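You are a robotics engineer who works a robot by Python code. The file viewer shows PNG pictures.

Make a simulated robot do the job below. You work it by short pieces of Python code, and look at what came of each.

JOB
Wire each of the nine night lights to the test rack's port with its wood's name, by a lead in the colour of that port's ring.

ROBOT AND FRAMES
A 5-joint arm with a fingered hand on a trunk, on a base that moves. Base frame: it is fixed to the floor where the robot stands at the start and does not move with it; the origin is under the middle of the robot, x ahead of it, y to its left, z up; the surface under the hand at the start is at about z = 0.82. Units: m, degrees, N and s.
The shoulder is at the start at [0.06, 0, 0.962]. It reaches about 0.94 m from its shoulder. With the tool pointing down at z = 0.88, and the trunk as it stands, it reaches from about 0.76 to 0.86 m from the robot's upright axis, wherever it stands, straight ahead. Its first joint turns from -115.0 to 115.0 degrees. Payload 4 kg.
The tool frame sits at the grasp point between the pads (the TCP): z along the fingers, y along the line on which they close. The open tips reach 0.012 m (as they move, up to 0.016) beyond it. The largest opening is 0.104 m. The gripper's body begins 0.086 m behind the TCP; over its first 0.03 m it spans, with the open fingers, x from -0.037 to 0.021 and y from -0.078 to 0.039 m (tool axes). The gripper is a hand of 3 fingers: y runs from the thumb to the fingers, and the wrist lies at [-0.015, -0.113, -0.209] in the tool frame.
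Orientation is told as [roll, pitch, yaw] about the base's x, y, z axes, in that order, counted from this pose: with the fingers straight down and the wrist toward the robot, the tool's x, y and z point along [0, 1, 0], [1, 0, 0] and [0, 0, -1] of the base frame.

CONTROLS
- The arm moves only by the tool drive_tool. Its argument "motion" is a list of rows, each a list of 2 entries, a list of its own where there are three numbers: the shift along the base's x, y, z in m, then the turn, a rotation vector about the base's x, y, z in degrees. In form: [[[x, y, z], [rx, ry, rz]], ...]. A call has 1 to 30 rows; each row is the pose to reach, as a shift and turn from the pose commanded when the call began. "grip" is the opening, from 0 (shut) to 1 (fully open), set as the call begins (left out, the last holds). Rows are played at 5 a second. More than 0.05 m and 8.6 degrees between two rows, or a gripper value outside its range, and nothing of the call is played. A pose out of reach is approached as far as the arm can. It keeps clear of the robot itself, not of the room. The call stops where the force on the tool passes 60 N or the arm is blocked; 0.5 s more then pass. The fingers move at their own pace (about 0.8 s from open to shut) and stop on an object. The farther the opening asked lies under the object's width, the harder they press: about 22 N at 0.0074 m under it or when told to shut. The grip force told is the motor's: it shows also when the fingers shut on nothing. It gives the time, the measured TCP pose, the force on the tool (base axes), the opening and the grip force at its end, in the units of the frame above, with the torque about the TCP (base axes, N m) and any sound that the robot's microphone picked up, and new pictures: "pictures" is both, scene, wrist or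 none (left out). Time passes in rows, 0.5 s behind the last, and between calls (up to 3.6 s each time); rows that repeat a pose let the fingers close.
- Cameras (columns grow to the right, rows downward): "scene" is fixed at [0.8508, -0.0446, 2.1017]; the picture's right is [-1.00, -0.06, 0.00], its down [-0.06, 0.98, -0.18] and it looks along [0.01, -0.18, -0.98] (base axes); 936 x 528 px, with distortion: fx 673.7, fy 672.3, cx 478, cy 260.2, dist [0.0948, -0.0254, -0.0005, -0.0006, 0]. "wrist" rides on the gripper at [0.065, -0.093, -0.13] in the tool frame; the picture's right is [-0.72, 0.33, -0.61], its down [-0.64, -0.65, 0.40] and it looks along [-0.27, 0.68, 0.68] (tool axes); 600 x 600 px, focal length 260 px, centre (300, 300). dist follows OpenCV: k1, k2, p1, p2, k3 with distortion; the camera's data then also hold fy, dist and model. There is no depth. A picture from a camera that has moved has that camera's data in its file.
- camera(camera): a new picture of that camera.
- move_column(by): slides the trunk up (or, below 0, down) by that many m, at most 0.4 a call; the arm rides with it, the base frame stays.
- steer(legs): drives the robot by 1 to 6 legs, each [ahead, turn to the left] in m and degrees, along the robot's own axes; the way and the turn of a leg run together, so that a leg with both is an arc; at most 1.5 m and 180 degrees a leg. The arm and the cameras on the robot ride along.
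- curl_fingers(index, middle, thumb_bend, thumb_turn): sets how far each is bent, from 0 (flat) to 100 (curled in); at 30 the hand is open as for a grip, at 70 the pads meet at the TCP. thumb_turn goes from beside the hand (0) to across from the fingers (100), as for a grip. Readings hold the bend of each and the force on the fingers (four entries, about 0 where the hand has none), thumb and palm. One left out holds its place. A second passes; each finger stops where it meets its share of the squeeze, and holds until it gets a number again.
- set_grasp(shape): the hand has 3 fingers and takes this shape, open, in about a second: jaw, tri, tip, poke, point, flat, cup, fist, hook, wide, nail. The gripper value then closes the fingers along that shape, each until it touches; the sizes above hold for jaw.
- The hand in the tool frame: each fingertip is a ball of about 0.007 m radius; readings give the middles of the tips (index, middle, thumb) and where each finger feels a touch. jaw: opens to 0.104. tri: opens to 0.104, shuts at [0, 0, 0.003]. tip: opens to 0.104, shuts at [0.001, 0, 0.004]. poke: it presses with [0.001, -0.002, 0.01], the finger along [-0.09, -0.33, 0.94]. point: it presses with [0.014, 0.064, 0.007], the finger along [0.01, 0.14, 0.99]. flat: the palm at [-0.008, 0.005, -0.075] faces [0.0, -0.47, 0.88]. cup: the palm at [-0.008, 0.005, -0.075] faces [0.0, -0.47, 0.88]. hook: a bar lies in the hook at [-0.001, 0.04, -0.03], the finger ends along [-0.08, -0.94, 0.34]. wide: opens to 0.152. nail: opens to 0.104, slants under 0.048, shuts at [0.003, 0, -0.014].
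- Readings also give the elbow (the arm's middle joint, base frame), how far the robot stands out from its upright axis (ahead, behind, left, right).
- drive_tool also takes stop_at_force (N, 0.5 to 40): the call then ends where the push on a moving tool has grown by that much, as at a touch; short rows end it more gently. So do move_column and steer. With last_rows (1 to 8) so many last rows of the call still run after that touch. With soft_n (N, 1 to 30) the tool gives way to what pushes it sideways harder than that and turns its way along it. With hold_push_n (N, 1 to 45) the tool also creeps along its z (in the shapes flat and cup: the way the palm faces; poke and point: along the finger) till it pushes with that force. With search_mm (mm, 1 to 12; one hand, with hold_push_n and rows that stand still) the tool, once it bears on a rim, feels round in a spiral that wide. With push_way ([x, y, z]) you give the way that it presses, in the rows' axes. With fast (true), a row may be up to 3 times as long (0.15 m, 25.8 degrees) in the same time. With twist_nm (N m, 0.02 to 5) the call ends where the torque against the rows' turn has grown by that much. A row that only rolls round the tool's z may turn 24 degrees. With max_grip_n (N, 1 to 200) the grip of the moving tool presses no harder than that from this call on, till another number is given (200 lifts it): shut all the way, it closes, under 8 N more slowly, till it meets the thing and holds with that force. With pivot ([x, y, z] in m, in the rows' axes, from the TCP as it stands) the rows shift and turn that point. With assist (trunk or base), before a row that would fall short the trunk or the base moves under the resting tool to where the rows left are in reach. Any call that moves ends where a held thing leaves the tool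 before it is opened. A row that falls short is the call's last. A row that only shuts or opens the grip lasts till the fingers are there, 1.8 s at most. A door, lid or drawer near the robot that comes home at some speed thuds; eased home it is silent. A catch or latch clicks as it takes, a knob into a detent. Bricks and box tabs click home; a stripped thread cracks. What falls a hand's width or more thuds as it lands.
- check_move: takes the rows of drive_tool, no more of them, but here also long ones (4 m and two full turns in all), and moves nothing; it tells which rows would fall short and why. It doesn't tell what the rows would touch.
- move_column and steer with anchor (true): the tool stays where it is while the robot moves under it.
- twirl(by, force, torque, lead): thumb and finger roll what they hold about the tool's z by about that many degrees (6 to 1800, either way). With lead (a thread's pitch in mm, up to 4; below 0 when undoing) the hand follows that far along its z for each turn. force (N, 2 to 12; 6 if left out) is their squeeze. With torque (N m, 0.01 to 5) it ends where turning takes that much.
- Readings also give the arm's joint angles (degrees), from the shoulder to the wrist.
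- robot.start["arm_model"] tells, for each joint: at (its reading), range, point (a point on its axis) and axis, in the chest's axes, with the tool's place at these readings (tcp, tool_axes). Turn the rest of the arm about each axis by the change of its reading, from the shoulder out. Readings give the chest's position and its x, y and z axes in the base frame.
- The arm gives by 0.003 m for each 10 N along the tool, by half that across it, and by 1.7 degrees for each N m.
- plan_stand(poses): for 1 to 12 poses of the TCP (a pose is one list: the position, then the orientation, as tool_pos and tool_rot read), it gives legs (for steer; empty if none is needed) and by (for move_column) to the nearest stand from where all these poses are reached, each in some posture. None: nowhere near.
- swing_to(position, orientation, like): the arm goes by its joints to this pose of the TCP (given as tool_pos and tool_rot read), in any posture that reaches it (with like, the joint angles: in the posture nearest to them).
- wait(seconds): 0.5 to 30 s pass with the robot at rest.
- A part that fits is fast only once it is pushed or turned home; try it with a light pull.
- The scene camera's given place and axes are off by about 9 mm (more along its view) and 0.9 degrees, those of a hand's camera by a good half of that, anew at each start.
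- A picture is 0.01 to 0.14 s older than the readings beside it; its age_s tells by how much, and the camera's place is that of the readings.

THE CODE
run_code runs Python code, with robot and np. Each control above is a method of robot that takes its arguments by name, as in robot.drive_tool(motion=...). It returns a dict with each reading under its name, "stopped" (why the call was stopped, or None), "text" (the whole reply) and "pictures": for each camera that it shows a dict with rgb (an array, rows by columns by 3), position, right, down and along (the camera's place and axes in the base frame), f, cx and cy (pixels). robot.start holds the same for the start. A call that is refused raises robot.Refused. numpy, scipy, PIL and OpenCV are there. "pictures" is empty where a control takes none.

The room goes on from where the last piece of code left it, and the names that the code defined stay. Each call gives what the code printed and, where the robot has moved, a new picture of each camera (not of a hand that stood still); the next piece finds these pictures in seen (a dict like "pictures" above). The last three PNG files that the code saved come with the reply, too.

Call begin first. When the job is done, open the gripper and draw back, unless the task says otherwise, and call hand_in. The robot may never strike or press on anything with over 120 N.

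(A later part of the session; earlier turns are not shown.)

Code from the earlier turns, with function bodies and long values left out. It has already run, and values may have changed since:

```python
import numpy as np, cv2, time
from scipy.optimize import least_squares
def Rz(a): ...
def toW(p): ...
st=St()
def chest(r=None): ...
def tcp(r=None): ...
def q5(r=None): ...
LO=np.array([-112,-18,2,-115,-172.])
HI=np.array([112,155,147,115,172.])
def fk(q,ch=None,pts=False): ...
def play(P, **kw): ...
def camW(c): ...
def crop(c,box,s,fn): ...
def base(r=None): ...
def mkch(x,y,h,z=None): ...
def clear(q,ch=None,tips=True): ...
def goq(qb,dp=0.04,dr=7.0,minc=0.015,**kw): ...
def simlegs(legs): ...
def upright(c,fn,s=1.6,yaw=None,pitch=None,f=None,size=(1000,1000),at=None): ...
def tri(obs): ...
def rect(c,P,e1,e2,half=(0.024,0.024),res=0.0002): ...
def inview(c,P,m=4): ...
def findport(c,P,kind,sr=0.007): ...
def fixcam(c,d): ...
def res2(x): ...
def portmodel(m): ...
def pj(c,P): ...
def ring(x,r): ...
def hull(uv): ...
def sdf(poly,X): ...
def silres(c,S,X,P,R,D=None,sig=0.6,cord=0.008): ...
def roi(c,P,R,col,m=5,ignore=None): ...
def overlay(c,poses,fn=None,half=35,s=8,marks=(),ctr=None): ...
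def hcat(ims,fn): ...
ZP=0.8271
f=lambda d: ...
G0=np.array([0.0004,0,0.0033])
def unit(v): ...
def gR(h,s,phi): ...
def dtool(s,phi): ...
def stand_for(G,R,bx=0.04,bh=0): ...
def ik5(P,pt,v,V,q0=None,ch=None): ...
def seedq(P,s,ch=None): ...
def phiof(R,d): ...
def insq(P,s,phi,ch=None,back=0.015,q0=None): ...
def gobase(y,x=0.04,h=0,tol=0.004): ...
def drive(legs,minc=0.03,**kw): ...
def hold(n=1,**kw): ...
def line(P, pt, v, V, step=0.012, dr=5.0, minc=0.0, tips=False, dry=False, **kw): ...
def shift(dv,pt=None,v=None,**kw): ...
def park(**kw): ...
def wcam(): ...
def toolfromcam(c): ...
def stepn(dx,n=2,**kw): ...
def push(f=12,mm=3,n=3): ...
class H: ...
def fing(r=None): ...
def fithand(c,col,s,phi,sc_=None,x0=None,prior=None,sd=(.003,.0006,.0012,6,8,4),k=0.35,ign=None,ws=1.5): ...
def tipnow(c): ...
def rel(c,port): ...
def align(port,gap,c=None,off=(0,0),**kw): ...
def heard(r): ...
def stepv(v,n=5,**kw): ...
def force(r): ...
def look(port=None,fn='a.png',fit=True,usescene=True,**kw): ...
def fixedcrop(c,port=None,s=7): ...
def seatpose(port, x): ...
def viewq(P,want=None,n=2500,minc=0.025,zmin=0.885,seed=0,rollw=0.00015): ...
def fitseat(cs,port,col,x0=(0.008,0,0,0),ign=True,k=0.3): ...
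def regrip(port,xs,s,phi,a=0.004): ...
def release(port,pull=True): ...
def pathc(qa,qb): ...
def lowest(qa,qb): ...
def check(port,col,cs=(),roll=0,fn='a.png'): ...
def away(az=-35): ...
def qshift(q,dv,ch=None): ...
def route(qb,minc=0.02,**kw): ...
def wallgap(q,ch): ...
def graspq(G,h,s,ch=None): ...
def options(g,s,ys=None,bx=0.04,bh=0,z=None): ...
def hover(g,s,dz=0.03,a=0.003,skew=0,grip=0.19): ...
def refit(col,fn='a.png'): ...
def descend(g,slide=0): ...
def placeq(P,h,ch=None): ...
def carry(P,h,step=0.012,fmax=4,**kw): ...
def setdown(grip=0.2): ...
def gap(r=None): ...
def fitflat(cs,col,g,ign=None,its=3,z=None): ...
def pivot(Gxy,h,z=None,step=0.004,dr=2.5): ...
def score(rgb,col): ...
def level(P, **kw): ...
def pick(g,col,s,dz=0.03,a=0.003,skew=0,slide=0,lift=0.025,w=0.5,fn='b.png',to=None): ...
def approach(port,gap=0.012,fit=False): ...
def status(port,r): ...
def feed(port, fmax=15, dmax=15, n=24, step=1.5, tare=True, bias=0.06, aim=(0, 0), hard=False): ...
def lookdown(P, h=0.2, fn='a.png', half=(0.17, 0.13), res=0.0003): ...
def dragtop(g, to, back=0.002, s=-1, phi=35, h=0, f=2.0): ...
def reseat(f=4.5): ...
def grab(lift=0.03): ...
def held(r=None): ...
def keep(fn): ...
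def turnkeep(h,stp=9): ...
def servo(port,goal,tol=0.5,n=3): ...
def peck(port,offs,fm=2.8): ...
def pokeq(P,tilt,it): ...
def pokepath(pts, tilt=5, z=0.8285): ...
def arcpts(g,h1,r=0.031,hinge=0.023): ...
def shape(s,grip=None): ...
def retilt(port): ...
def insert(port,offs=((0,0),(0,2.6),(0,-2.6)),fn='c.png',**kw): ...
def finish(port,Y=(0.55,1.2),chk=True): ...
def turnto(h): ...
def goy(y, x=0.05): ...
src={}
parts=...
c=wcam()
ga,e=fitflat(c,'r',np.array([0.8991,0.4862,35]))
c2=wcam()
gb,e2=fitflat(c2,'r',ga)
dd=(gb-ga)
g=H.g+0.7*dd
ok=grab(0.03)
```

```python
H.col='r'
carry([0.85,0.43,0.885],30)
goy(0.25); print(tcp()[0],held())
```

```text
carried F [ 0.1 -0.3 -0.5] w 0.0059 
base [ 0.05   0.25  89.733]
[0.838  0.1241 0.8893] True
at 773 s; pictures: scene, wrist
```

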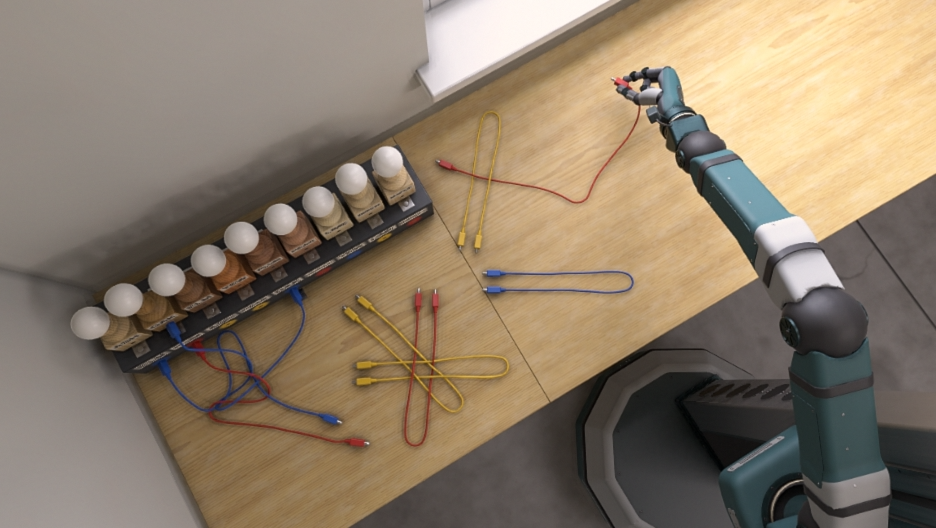

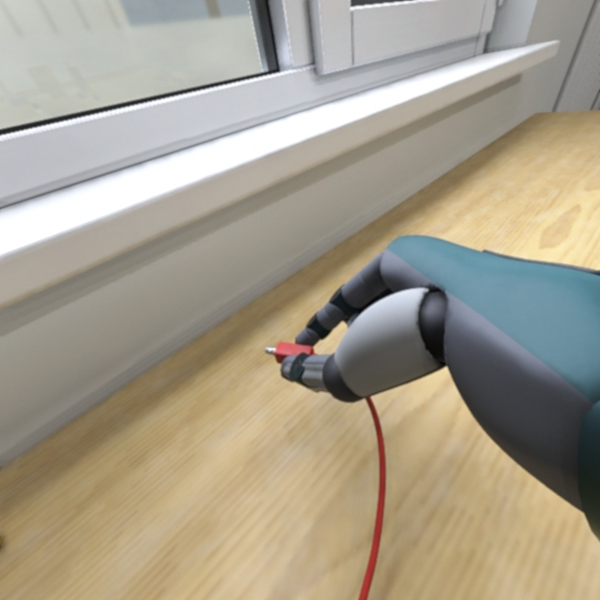

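```python
for P,h in(([0.66,0.15,0.87],25),):
    print(placeq(P,h)); carry(P,h)
goy(0.17); print(tcp()[0],held())
L=survey('a.png',Y=(-0.2,0.7))
```

```text
(array([108.3108,  33.946 , 116.7131, -28.3109,  65.0129]), np.float64(2.073265320082089))
carried F [ 0.6 -0.3  0. ] w 0.0059 
base [ 0.049  0.168 89.725]
[0.6547 0.0659 0.8756] True
0 r 0.6934 0.6705 -33 0.9 | 1 r 0.6751 0.6441 -31 0.8 | 2 r 0.6679 0.0470 29 0.74 | 3 r 0.8644 0.4633 46 0.68 | 4 b 0.6646 0.5213 59 0.9 | 5 b 0.6373 0.5379 59 0.89 |
at 778 s; pictures: scene, wrist, a.png
```

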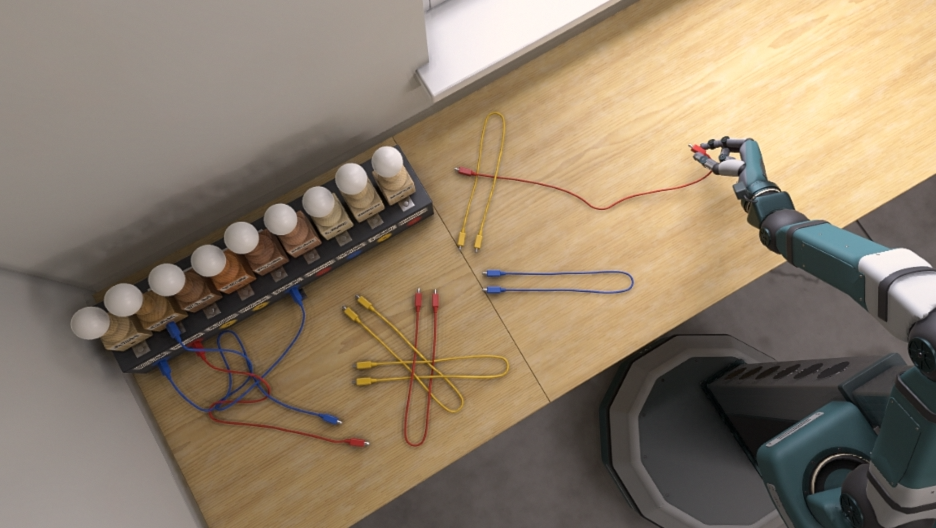

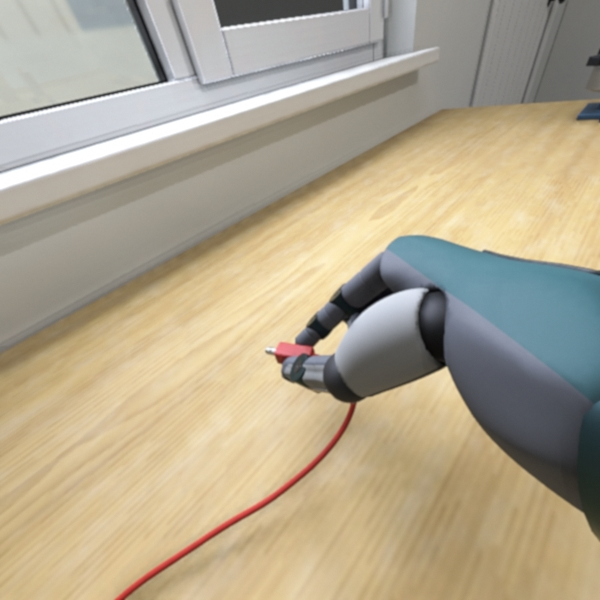

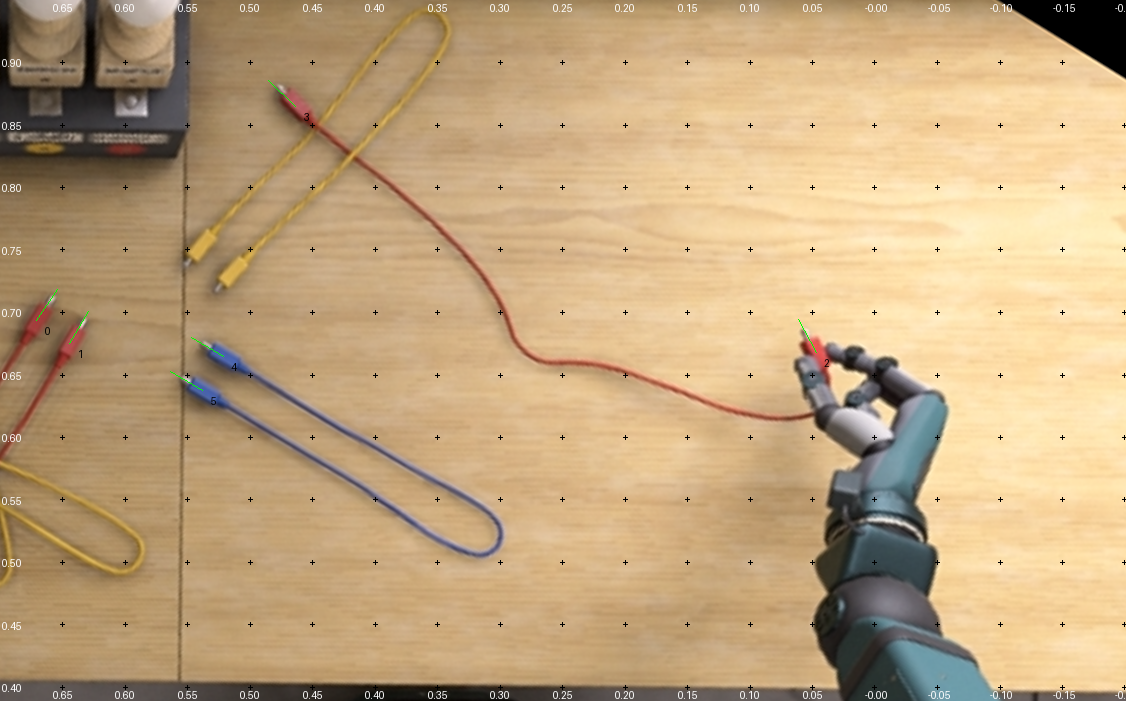

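```python
goy(0.07); print(tcp()[0],held())
L=survey('a.png',Y=(-0.2,0.7))
```

```text
base [ 0.049  0.067 89.73 ]
[ 0.6556 -0.0357  0.8766] True
0 r 0.6934 0.6705 -34 0.9 | 1 r 0.6751 0.6440 -31 0.81 | 2 r 0.6680 -0.0567 38 0.74 | 3 r 0.8112 0.4138 43 0.71 | 4 b 0.6646 0.5213 59 0.9 | 5 b 0.6373 0.5378 59 0.9 |
at 780 s; pictures: scene, wrist, a.png
```

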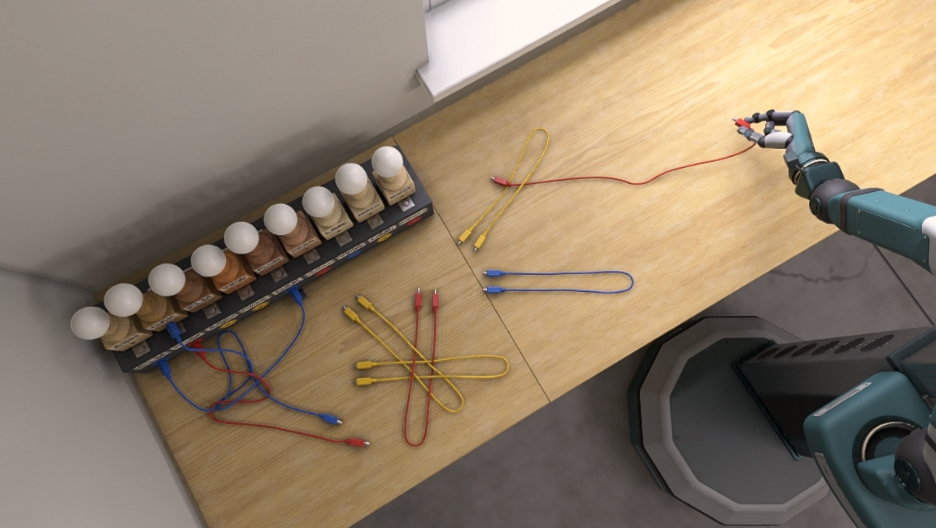

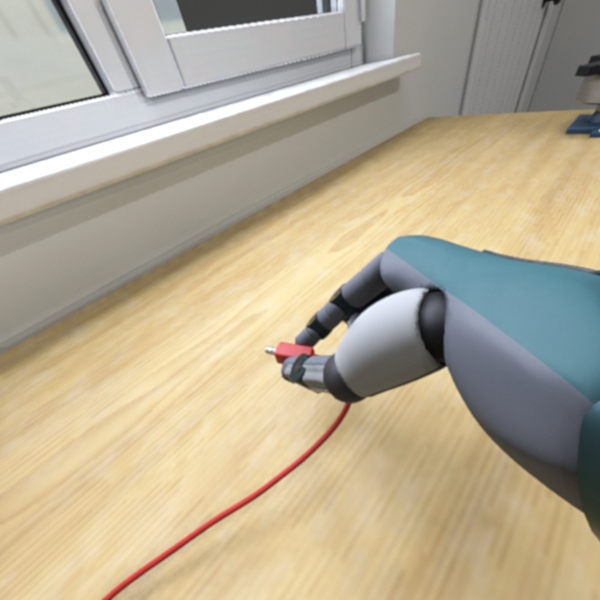

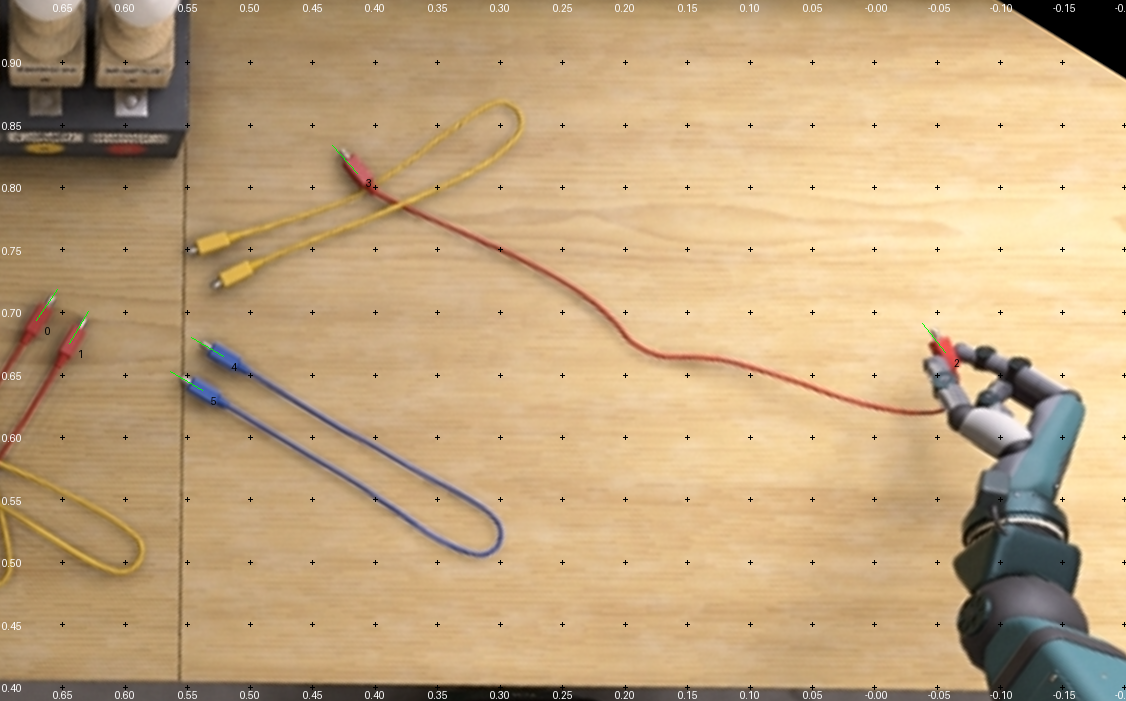

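```python
carry([0.69,-0.02,0.85],10)
setdown(); goy(0.3); 
c=lookdown([0.79,0.45],half=(0.12,0.15))
for gg in([0.755,0.53,103],[0.732,0.51,110]): print(fitflat(c,'y',np.array(gg)))
```

```text
carried F [ 0.4 -0.1  0.4] w 0.0057 
base [ 0.052  0.301 89.601]
(array([  0.7553,   0.5317, 106.9281]), 0.11425715335911615)
(array([  0.7307,   0.5131, 115.8144]), 0.10219629054915984)
at 790 s; pictures: scene, wrist, a.png
```

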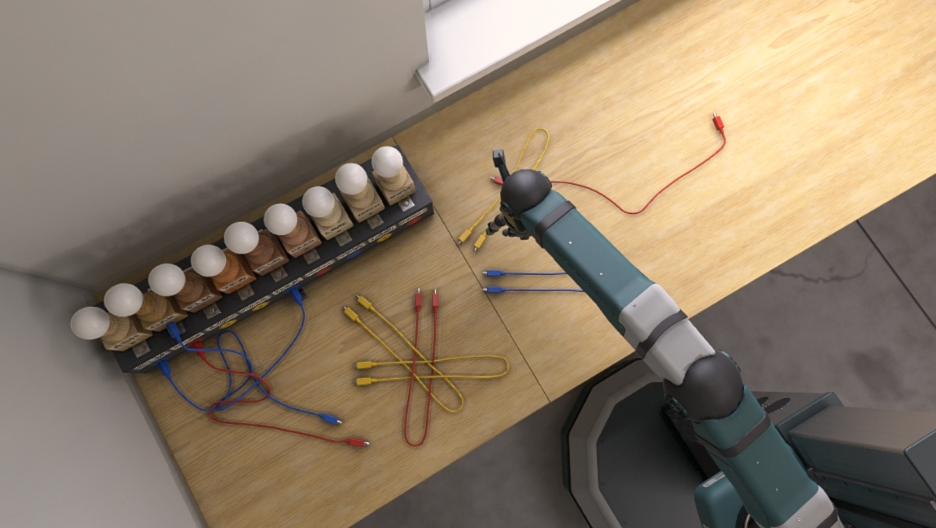

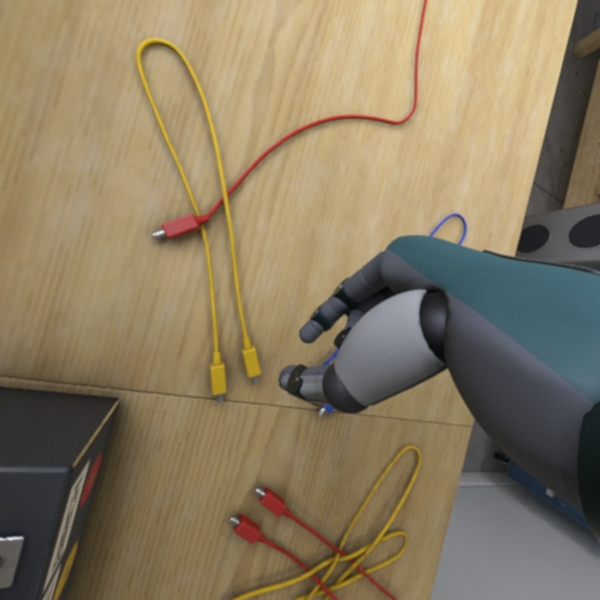

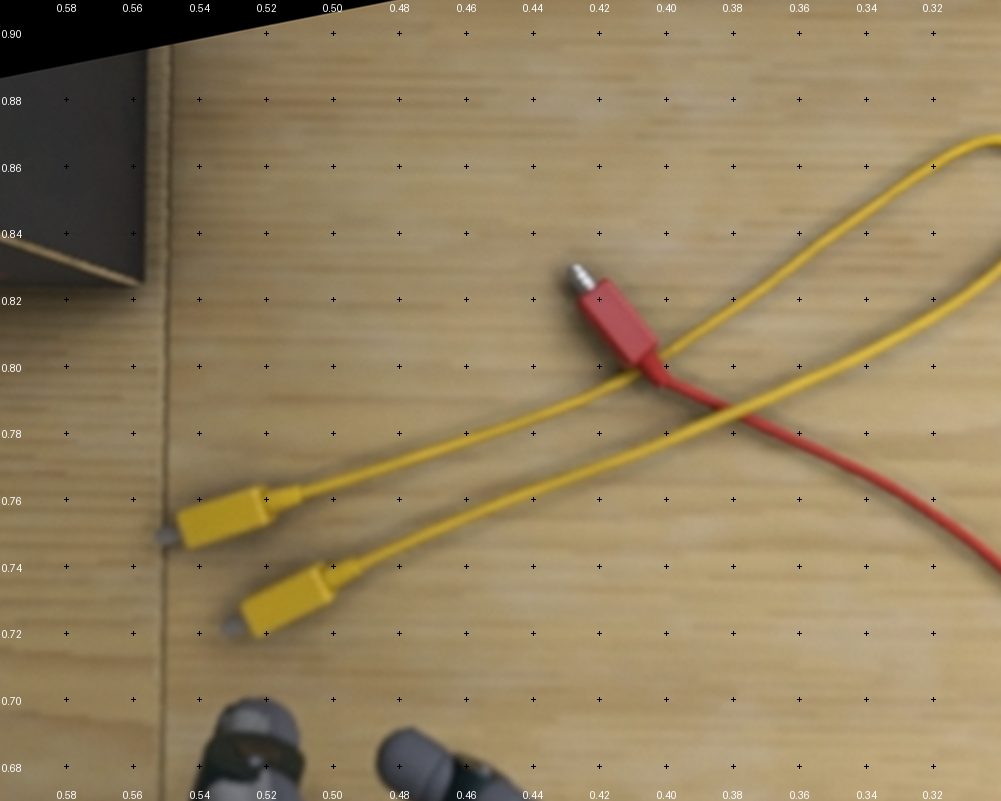

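```python
g=np.array([0.7307,0.5131,115.8]); options(g,1)
hover(g,1,grip=0.18); g2=refit('y')
```

```text
None (array([ 77.,  48.,  80.,  14., -17.]), np.float64(-10.4), (0.0155, 'bench', 10))
hover [ 78.  45.  79.  17. -17.] phi -10.6
refit [  0.7146   0.5194 134.2785] d [-16.1   6.3  18.5] 0.375 7
at 797 s; pictures: scene, wrist, a.png
```

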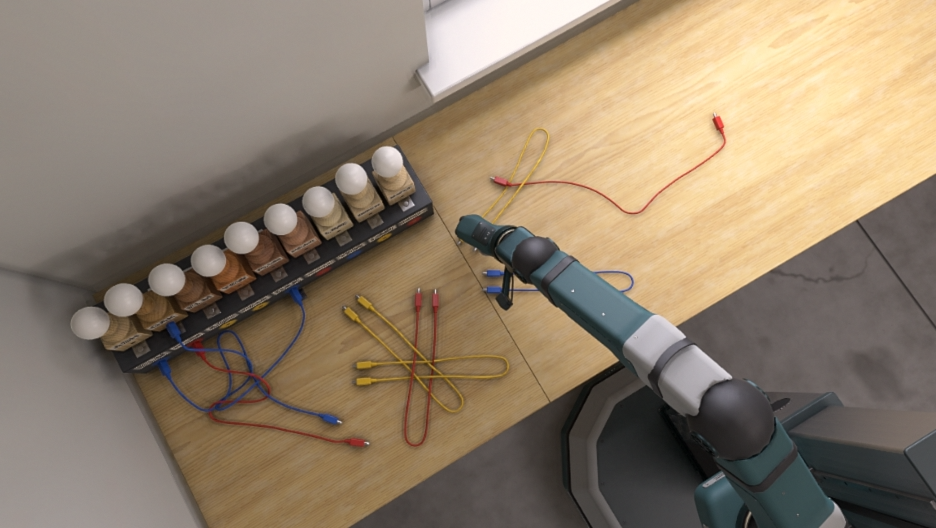

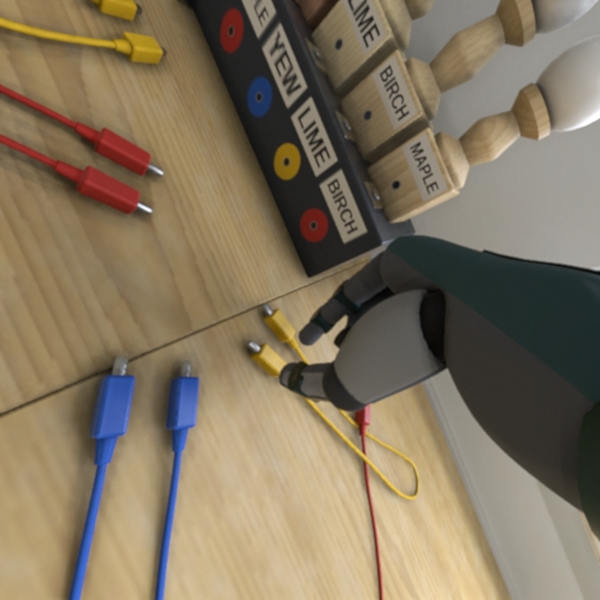

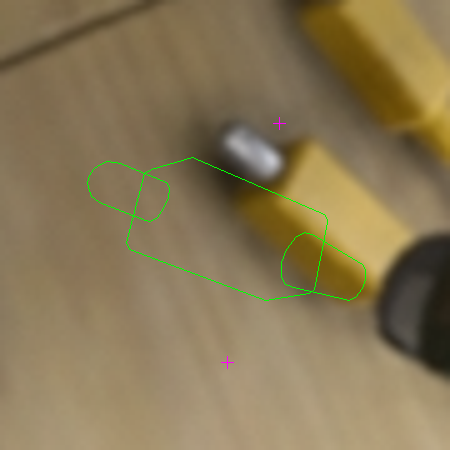

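```python
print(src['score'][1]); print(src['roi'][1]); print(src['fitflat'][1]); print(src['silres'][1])
c2=wcam()
im=overlay(c2,[(np.r_[g[:2],ZP],Rz(g[2])),(np.r_[0.7553,0.5317,ZP],Rz(106.9))],'a.png',half=60,s=6)
from PIL import Image
S=score(c2['rgb'],'y') if True else None
Image.fromarray((np.clip(S,0,1)*255).astype(np.uint8)).save('b.png')
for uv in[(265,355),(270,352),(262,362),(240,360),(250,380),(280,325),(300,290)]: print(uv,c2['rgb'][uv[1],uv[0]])
```

```text
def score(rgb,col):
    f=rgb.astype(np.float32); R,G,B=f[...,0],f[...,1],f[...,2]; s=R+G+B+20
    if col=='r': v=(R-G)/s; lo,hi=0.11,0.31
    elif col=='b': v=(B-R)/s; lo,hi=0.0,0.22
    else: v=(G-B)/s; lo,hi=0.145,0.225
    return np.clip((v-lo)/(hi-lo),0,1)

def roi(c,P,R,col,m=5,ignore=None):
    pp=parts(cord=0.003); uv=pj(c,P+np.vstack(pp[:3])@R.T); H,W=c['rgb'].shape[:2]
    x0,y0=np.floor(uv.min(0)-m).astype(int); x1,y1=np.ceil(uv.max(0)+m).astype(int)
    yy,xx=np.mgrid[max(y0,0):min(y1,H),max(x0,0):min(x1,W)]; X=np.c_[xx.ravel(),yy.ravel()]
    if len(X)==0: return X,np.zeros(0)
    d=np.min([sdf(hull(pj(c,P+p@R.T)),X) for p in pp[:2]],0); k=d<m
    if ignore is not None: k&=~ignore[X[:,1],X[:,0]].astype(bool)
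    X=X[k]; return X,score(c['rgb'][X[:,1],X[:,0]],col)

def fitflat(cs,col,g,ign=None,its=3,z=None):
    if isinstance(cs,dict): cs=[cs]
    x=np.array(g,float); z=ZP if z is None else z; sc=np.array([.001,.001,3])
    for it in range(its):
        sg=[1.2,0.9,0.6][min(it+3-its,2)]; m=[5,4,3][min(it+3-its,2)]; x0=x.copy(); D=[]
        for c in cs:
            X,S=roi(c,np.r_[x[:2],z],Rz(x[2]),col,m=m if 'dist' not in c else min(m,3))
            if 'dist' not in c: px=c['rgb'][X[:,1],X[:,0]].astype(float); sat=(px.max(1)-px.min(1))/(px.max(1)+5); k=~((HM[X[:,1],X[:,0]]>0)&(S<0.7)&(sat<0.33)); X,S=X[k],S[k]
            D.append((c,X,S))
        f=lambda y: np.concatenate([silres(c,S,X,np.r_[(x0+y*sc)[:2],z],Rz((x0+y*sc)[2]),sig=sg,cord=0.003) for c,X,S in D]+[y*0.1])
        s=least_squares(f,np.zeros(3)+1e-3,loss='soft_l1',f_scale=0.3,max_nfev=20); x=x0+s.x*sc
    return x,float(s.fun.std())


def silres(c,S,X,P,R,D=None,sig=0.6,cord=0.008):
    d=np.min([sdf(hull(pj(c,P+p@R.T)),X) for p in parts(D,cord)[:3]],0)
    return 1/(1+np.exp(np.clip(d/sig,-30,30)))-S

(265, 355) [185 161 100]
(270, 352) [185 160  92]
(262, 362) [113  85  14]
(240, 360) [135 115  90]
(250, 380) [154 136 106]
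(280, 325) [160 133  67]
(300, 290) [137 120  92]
at 797 s; pictures: a.png, b.png
```

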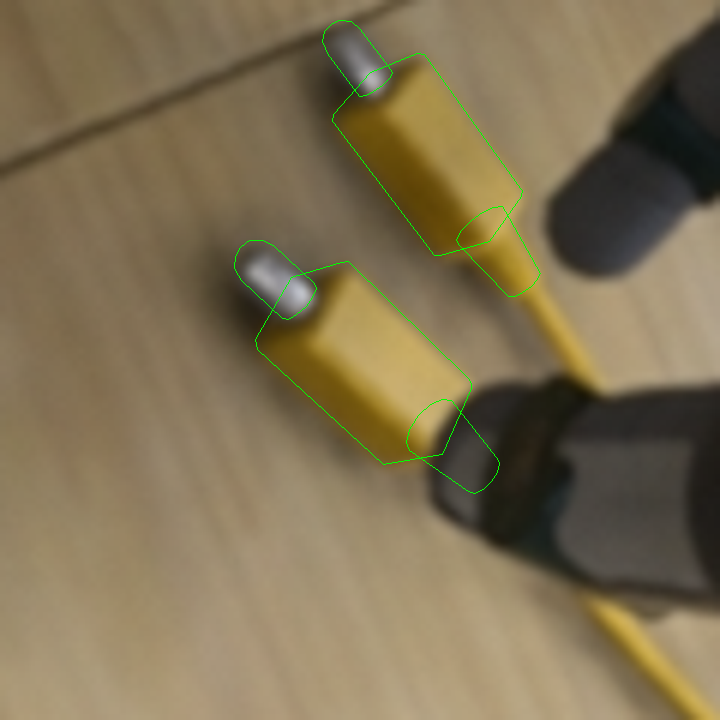

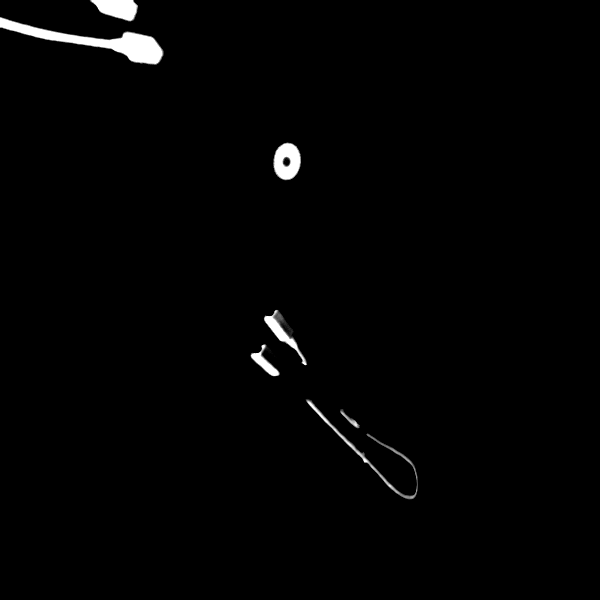

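```python
code='''
def roi(c,P,R,col,m=5,ignore=None):
    pp=parts(cord=0.003); uv=pj(c,P+np.vstack(pp[:3])@R.T); Hh,W=c['rgb'].shape[:2]; mm=m+5
    x0,y0=np.floor(uv.min(0)-mm).astype(int); x1,y1=np.ceil(uv.max(0)+mm).astype(int)
    yy,xx=np.mgrid[max(y0,0):min(y1,Hh),max(x0,0):min(x1,W)]; X=np.c_[xx.ravel(),yy.ravel()]
    if len(X)==0: return X,np.zeros(0)
    d=np.min([sdf(hull(pj(c,P+p@R.T)),X) for p in pp[:2]],0); k=d<m
    if ignore is not None: k&=~ignore[X[:,1],X[:,0]].astype(bool)
    px=c['rgb'][X[:,1],X[:,0]]
    if col!='y' or not k.any(): return X[k],score(px[k],col)
    f=px.astype(float); v=(f[:,1]-f[:,2])/(f.sum(1)+20); b=(d>3)&(v>0.04)&(v<0.17)
    bg=np.median(v[b]) if b.sum()>20 else 0.09
    top_=np.percentile(v[d<-1],25) if (d<-1).sum()>8 else 0.22
    lo=bg+0.015; hi=np.clip(top_,lo+0.04,lo+0.11)
    return X[k],np.clip((v[k]-lo)/(hi-lo),0,1)
'''
exec(code); open('/workdir/lib34.py','w').write(code)
g2=refit('y')
```

```text
refit [  0.7302   0.5123 114.4925] d [-0.5 -0.8 -1.3] 0.271 7
at 797 s; pictures: a.png
```

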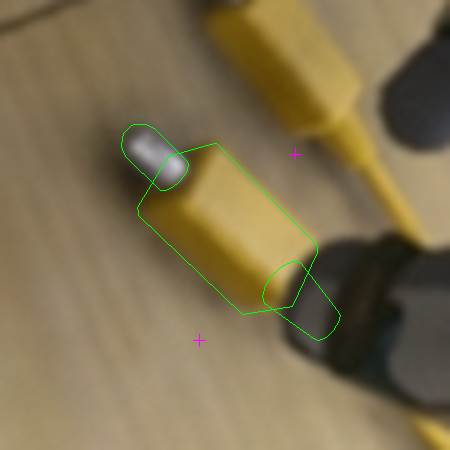

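```python
descend(0.5*(g2+H.g),slide=-0.008); ok=grab(0.04); print(ok)
for P in([0.80,0.47,0.93],[0.88,0.36,0.93],[0.88,0.2,0.90]):
    print(P,[(h,placeq(P,h)[1] and round(placeq(P,h)[1])) for h in(120,90,60,30,0,-30,-60)])
```

```text
down k 5 err along,left,up [-0.2 -0.9  0.7] [0.9, 0.0, 0.1, 0.0, 0.7, 0.0]
  w 0.0065 g 5.7 ff 5.4 5.4 tips [0.0016, 0.0098, 0.0037] [-0.0002, -0.0119, 0.003] touch [[0.0013, 0.0057, 0.0036], None, [-0.0006, -0.0066, 0.0032]] F [-0.2  0.9 -0.3]
True
[0.8, 0.47, 0.93] [(120, None), (90, None), (60, None), (30, None), (0, None), (-30, None), (-60, None)]
[0.88, 0.36, 0.93] [(120, None), (90, None), (60, None), (30, None), (0, None), (-30, None), (-60, None)]
[0.88, 0.2, 0.9] [(120, None), (90, None), (60, None), (30, None), (0, None), (-30, None), (-60, None)]
at 808 s; pictures: scene, wrist
```

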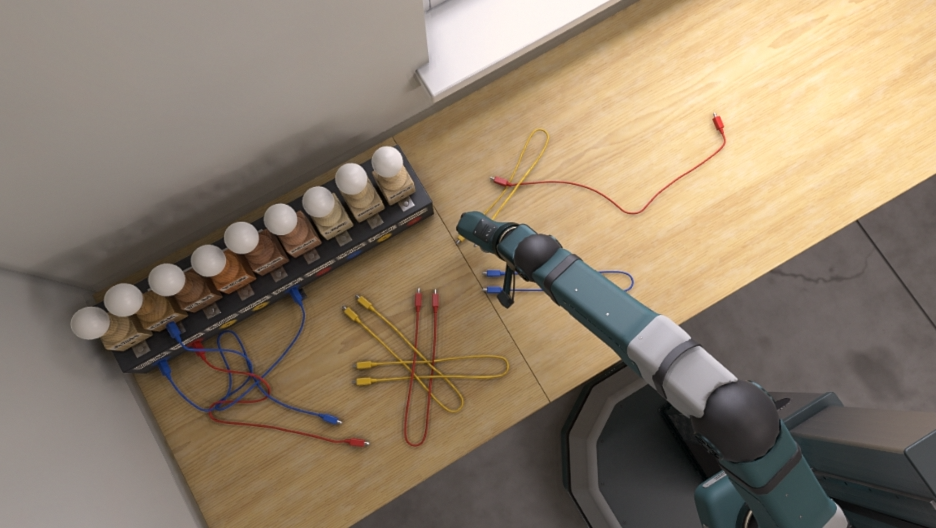

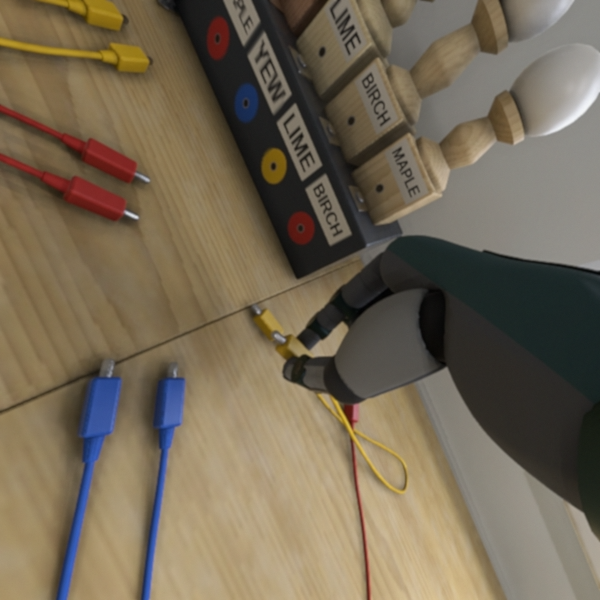

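```python
code='''
def posq(P,q5v,pit=None,q0=None,ch=None):
    # pinch at P with the wrist roll and the hand's pitch (q2+q3+q4) given
    q0=q5() if q0 is None else np.array(q0,float); ch=ch or chest(); pit=q0[1:4].sum() if pit is None else pit
    def mk(y): return np.array([y[0],y[1],y[2],pit-y[1]-y[2],q5v])
    def f(y):
        p,R=fk(mk(y),ch); return (p+R@G0-P)*1000
    r=least_squares(f,q0[:3]); q=mk(r.x)
    if np.abs(r.fun).max()>0.5 or np.any(q<LO) or np.any(q>HI): raise Exception('posq: no reach %s'%q.round(0))
    return q
def posgo(P,q5v=None,pit=None,step=0.02,dr=6,minc=0.0,**kw):
    q=q5(); p,R=fk(q); A=p+R@G0; P=np.array(P,float); q5v=q[4] if q5v is None else q5v; p0=q[1:4].sum(); pit=p0 if pit is None else pit; a0=q[4]
    n=int(max(1,np.ceil(np.linalg.norm(P-A)/step),np.ceil((abs(q5v-a0)+abs(pit-p0))/dr))); Ps=[fk(q)]; cm=(9,)
    for k in range(1,n+1):
        t=k/n; q=posq(A+(P-A)*t,a0+(q5v-a0)*t,p0+(pit-p0)*t,q); Ps.append(fk(q)); cm=min(cm,clear(q,chest(),False))
    if cm[0]<minc: raise Exception('posgo clearance %s'%(cm,))
    r=play(Ps,**kw); p,R=tcp(); d=R@tipof(H.x,H.s,H.phi)[1]
    print('at',(p+R@G0).round(3),'heading %.0f pitch %.0f roll %.0f'%(np.degrees(np.arctan2(d[1],d[0])),np.degrees(np.arcsin(d[2])),np.degrees(np.arcsin(-R[2,1]))),'F',toW(r['ft_force']).round(1),held()); return r
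'''
exec(code); open('/workdir/lib34.py','a').write(code)
print(q5())
posgo([0.77,0.46,0.95],0); posgo([0.81,0.32,0.99],30); posgo([0.81,0.16,0.95],60)
L=survey('a.png',Y=(-0.2,0.7))
```

```text
[ 77.7  44.6  78.9  17.9 -16.7]
at [0.767 0.461 0.95 ] heading 97 pitch 10 roll -1 F [ 0.3 -0.1 -0.5] True
at [0.809 0.318 0.988] heading 60 pitch 28 roll 2 F [-0.2  0.6 -0.1] True
at [0.807 0.16  0.95 ] heading 15 pitch 43 roll 13 F [ 0.1 -0.3  0.2] True
0 r 0.6934 0.6705 -33 0.9 | 1 r 0.6750 0.6441 -31 0.78 | 2 r 0.8115 0.4141 43 0.72 | 3 b 0.6646 0.5213 59 0.9 | 4 b 0.6373 0.5377 59 0.89 |
at 813 s; pictures: scene, wrist, a.png
```

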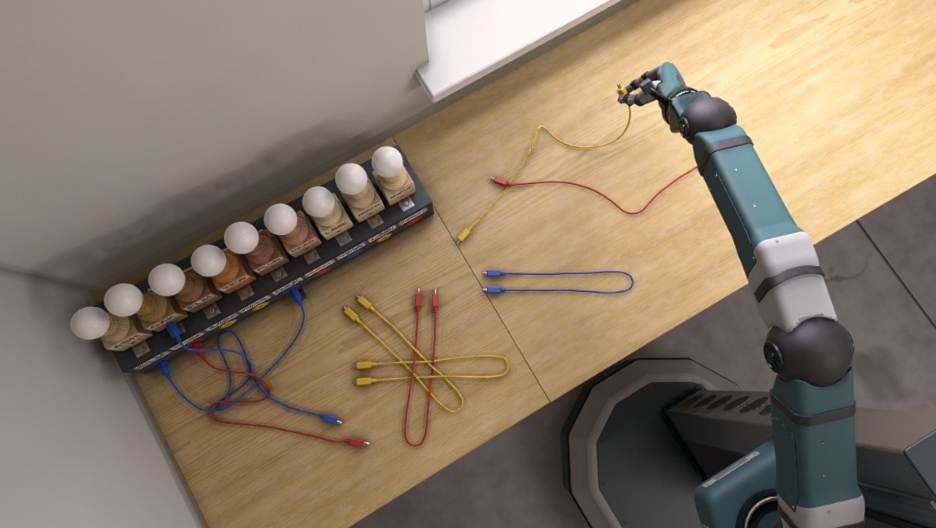

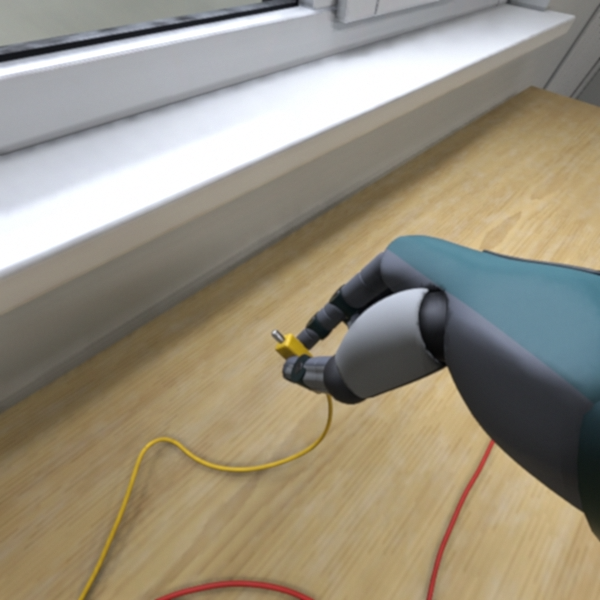

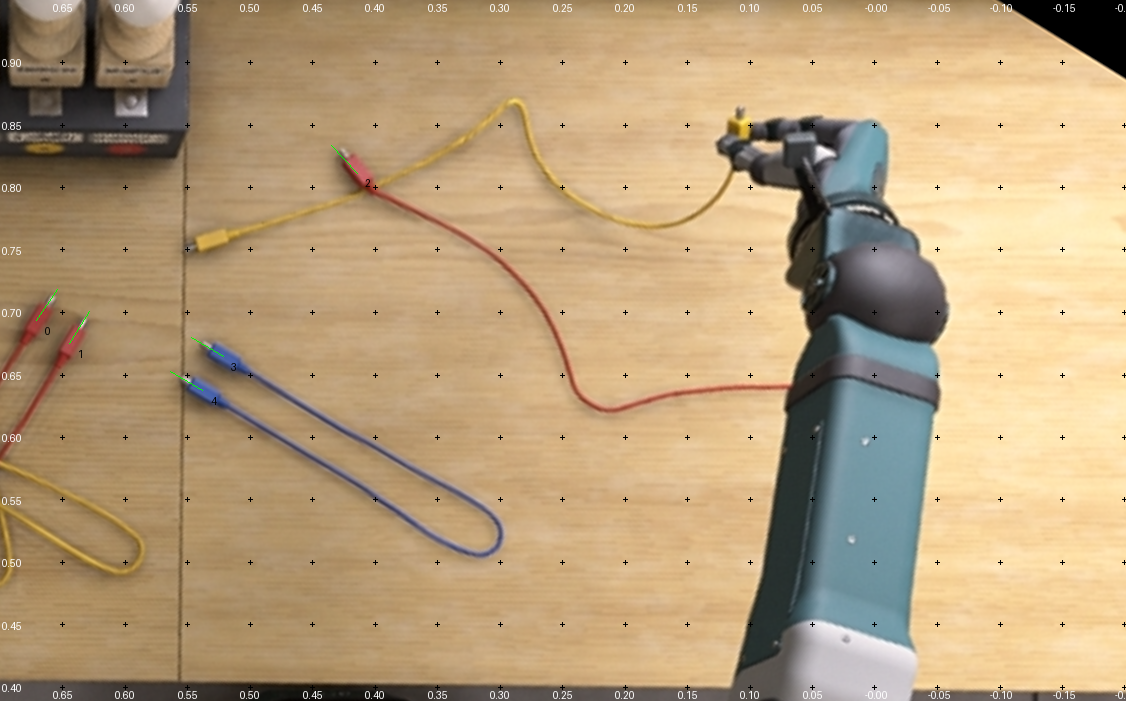

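```python
posgo([0.81,0.16,0.90],60)
goy(0.02)
L=survey('a.png',Y=(-0.3,0.7))
```

```text
at [0.81  0.16  0.901] heading 15 pitch 43 roll 13 F [0.1 0.4 0.8] True
base [ 0.048  0.023 89.333]
0 r 0.6947 -0.0158 -19 0.91 | 1 r 0.6934 0.6705 -33 0.9 | 2 r 0.6751 0.6441 -31 0.8 | 3 r 0.8197 0.3567 100 0.69 | 4 b 0.6646 0.5213 59 0.9 | 5 b 0.6373 0.5378 59 0.89 |
at 817 s; pictures: scene, wrist, a.png
```

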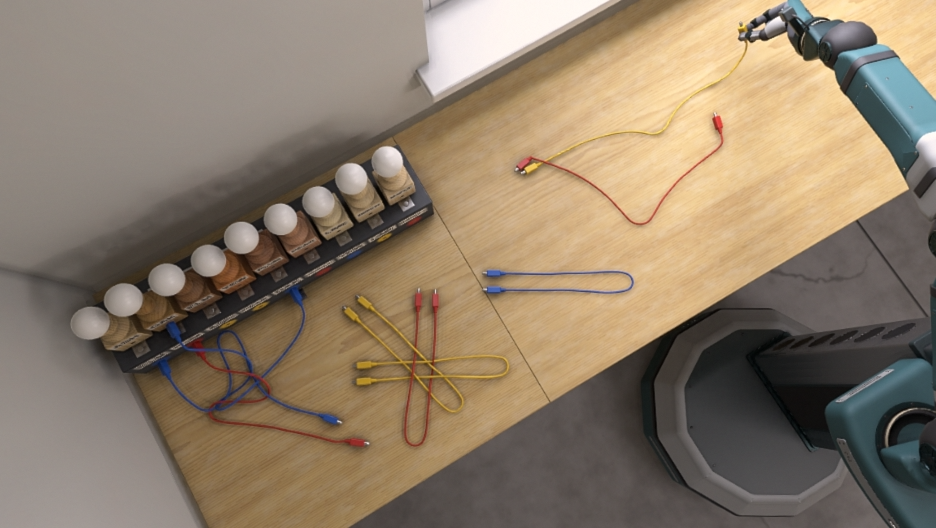

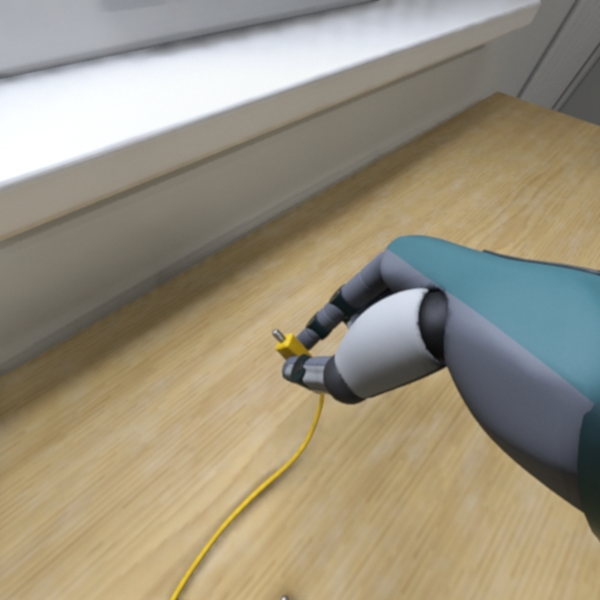

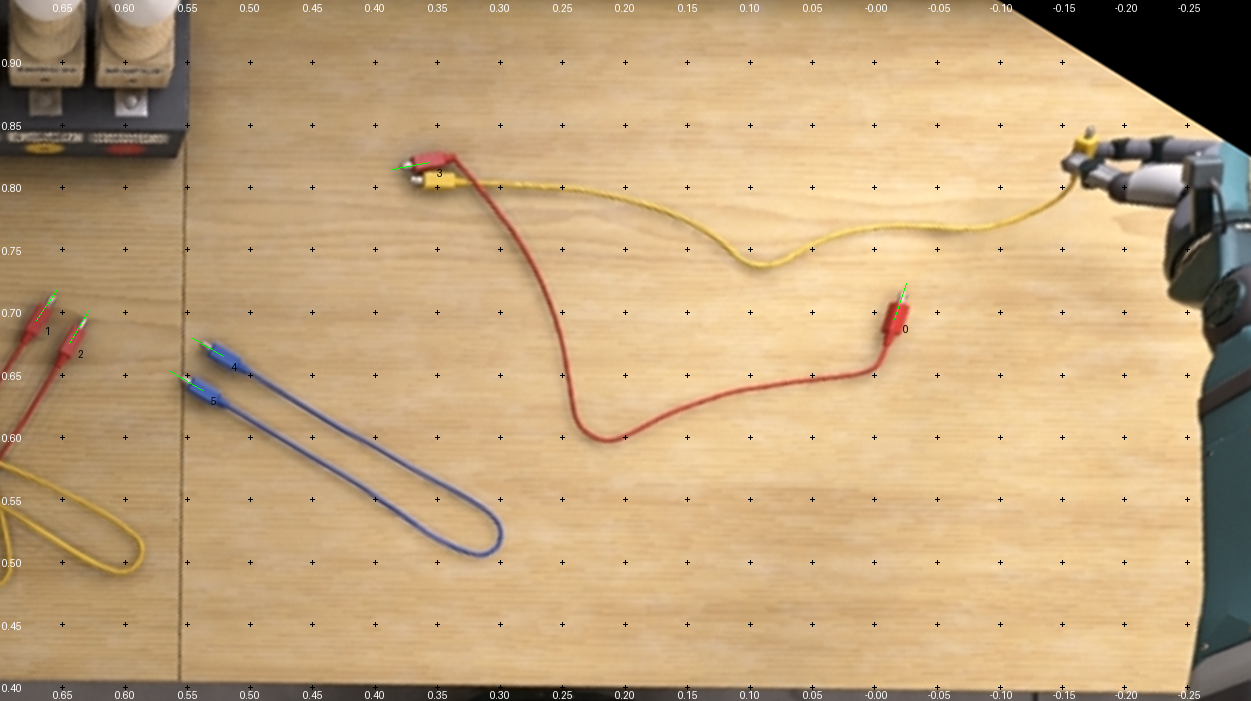

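```python
from scipy.optimize import brentq
dv=tipof(H.x,H.s,H.phi)[1]; print(H.phi,H.x,LO,HI)
def lev(P,q5v,want=0):
    out=None
    def f(pit):
        q=posq(np.array(P),q5v,pit,q0=np.array([q5()[0],45,80,pit-125,q5v])); return np.degrees(np.arcsin((fk(q)[1]@dv)[2]))-want,q
    prev=None
    for pit in np.arange(110,215,5):
        try: v,q=f(pit)
        except Exception: prev=None; continue
        if prev is not None and prev[0]*v<=0:
            pp=brentq(lambda x:f(x)[0],prev[1],pit); return pp,f(pp)[1]
        prev=(v,pit)
    return None,None
for P in([0.76,-0.13,0.83],[0.68,-0.13,0.83]):
  for a in(60,90,110,130,150,165):
    pp,q=lev(P,a)
    if pp is None: print(a,None); continue
    R=fk(q)[1]; d=R@dv; print(a,round(pp),q.round(0),'head %.0f roll %.0f'%(np.degrees(np.arctan2(d[1],d[0])),np.degrees(np.arcsin(-R[2,1]))),clear(q,chest(),False))
```

```text
-10.207331877586336 [ 0.0032  0.     -0.0024  0.      0.      0.    ] [-112.  -18.    2. -115. -172.] [112. 155. 147. 115. 172.]
60 None
90 None
110 None
130 None
150 None
165 None
60 None
90 188 [111.  69.  35.  84.  90.] head -28 roll 37 (0.0012, 'bench', 10)
110 189 [110.  66.  41.  82. 110.] head -47 roll 33 (0.0026, 'bench', 10)
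130 192 [110.  67.  38.  86. 130.] head -66 roll 29 (0.0046, 'bench', 10)
150 None
165 None
at 817 s; pictures: none, as the robot has not moved
```

```python
posgo([0.72,-0.13,0.88],100,160); posgo([0.70,-0.14,0.86],128,182)
p,R=tcp(); T=p+np.array(st.r['fingertips'])@R.T; print(T)
posgo([0.70,-0.14,0.838],128,182,step=0.006,stop_at_force=3,minc=-0.002)
p,R=tcp(); T=p+np.array(st.r['fingertips'])@R.T; print(T); fing()
```

```text
at [ 0.72  -0.13   0.878] heading -38 pitch 27 roll 38 F [-0.6  0.6  0. ] True
at [ 0.699 -0.141  0.859] heading -65 pitch 7 roll 36 F [ 0.1 -0.8 -0.7] True
[[ 0.6926 -0.1456  0.8528]
 [ 0.665  -0.153   0.9096]
 [ 0.7065 -0.1354  0.8662]]
at [ 0.701 -0.139  0.836] heading -65 pitch 7 roll 36 F [-0.1 -1.2 -0.5] True
[[ 0.695  -0.144   0.8294]
 [ 0.6674 -0.1513  0.8862]
 [ 0.7089 -0.1338  0.8428]]
  w 0.0066 g 5.0 ff 5.4 5.2 tips [0.0016, 0.0098, 0.0037] [-0.0002, -0.0119, 0.003] touch [[0.0005, 0.005, 0.0032], None, [-0.0002, -0.0076, 0.0029]] F [-0.1 -1.2 -0.5]
at 822 s; pictures: scene, wrist
```

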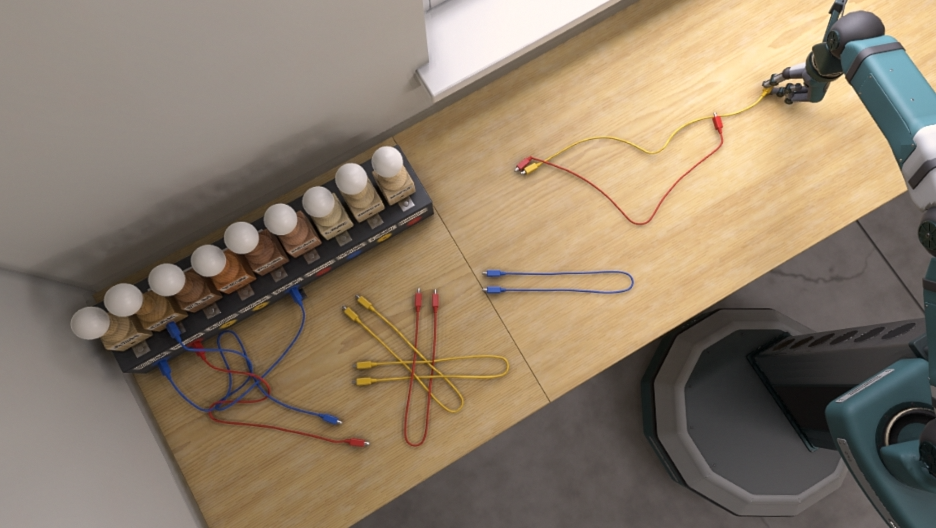

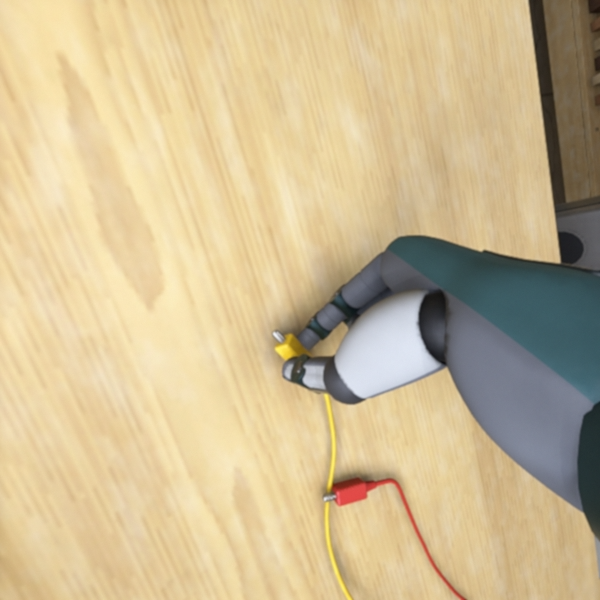

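```python
posgo([0.701,-0.139,0.8385]); hold(3,grip=0.18); posgo([0.70,-0.14,0.90],step=0.012)
goy(-0.25)
c=lookdown([0.70,-0.12],h=0.18,half=(0.1,0.12))
g,e=fitflat(c,'y',np.array([0.70,-0.14,-75])); print(g,e)
```

```text
at [ 0.701 -0.139  0.839] heading -65 pitch 7 roll 36 F [-0.4 -0.3 -0.1] True
at [ 0.698 -0.14   0.902] heading -65 pitch 7 roll 36 F [-0.1 -0.8 -0.2] False
base [ 0.049 -0.249 90.056]
[  0.7108  -0.1413 -78.0148] 0.10975186854644044
at 834 s; pictures: scene, wrist, a.png
```

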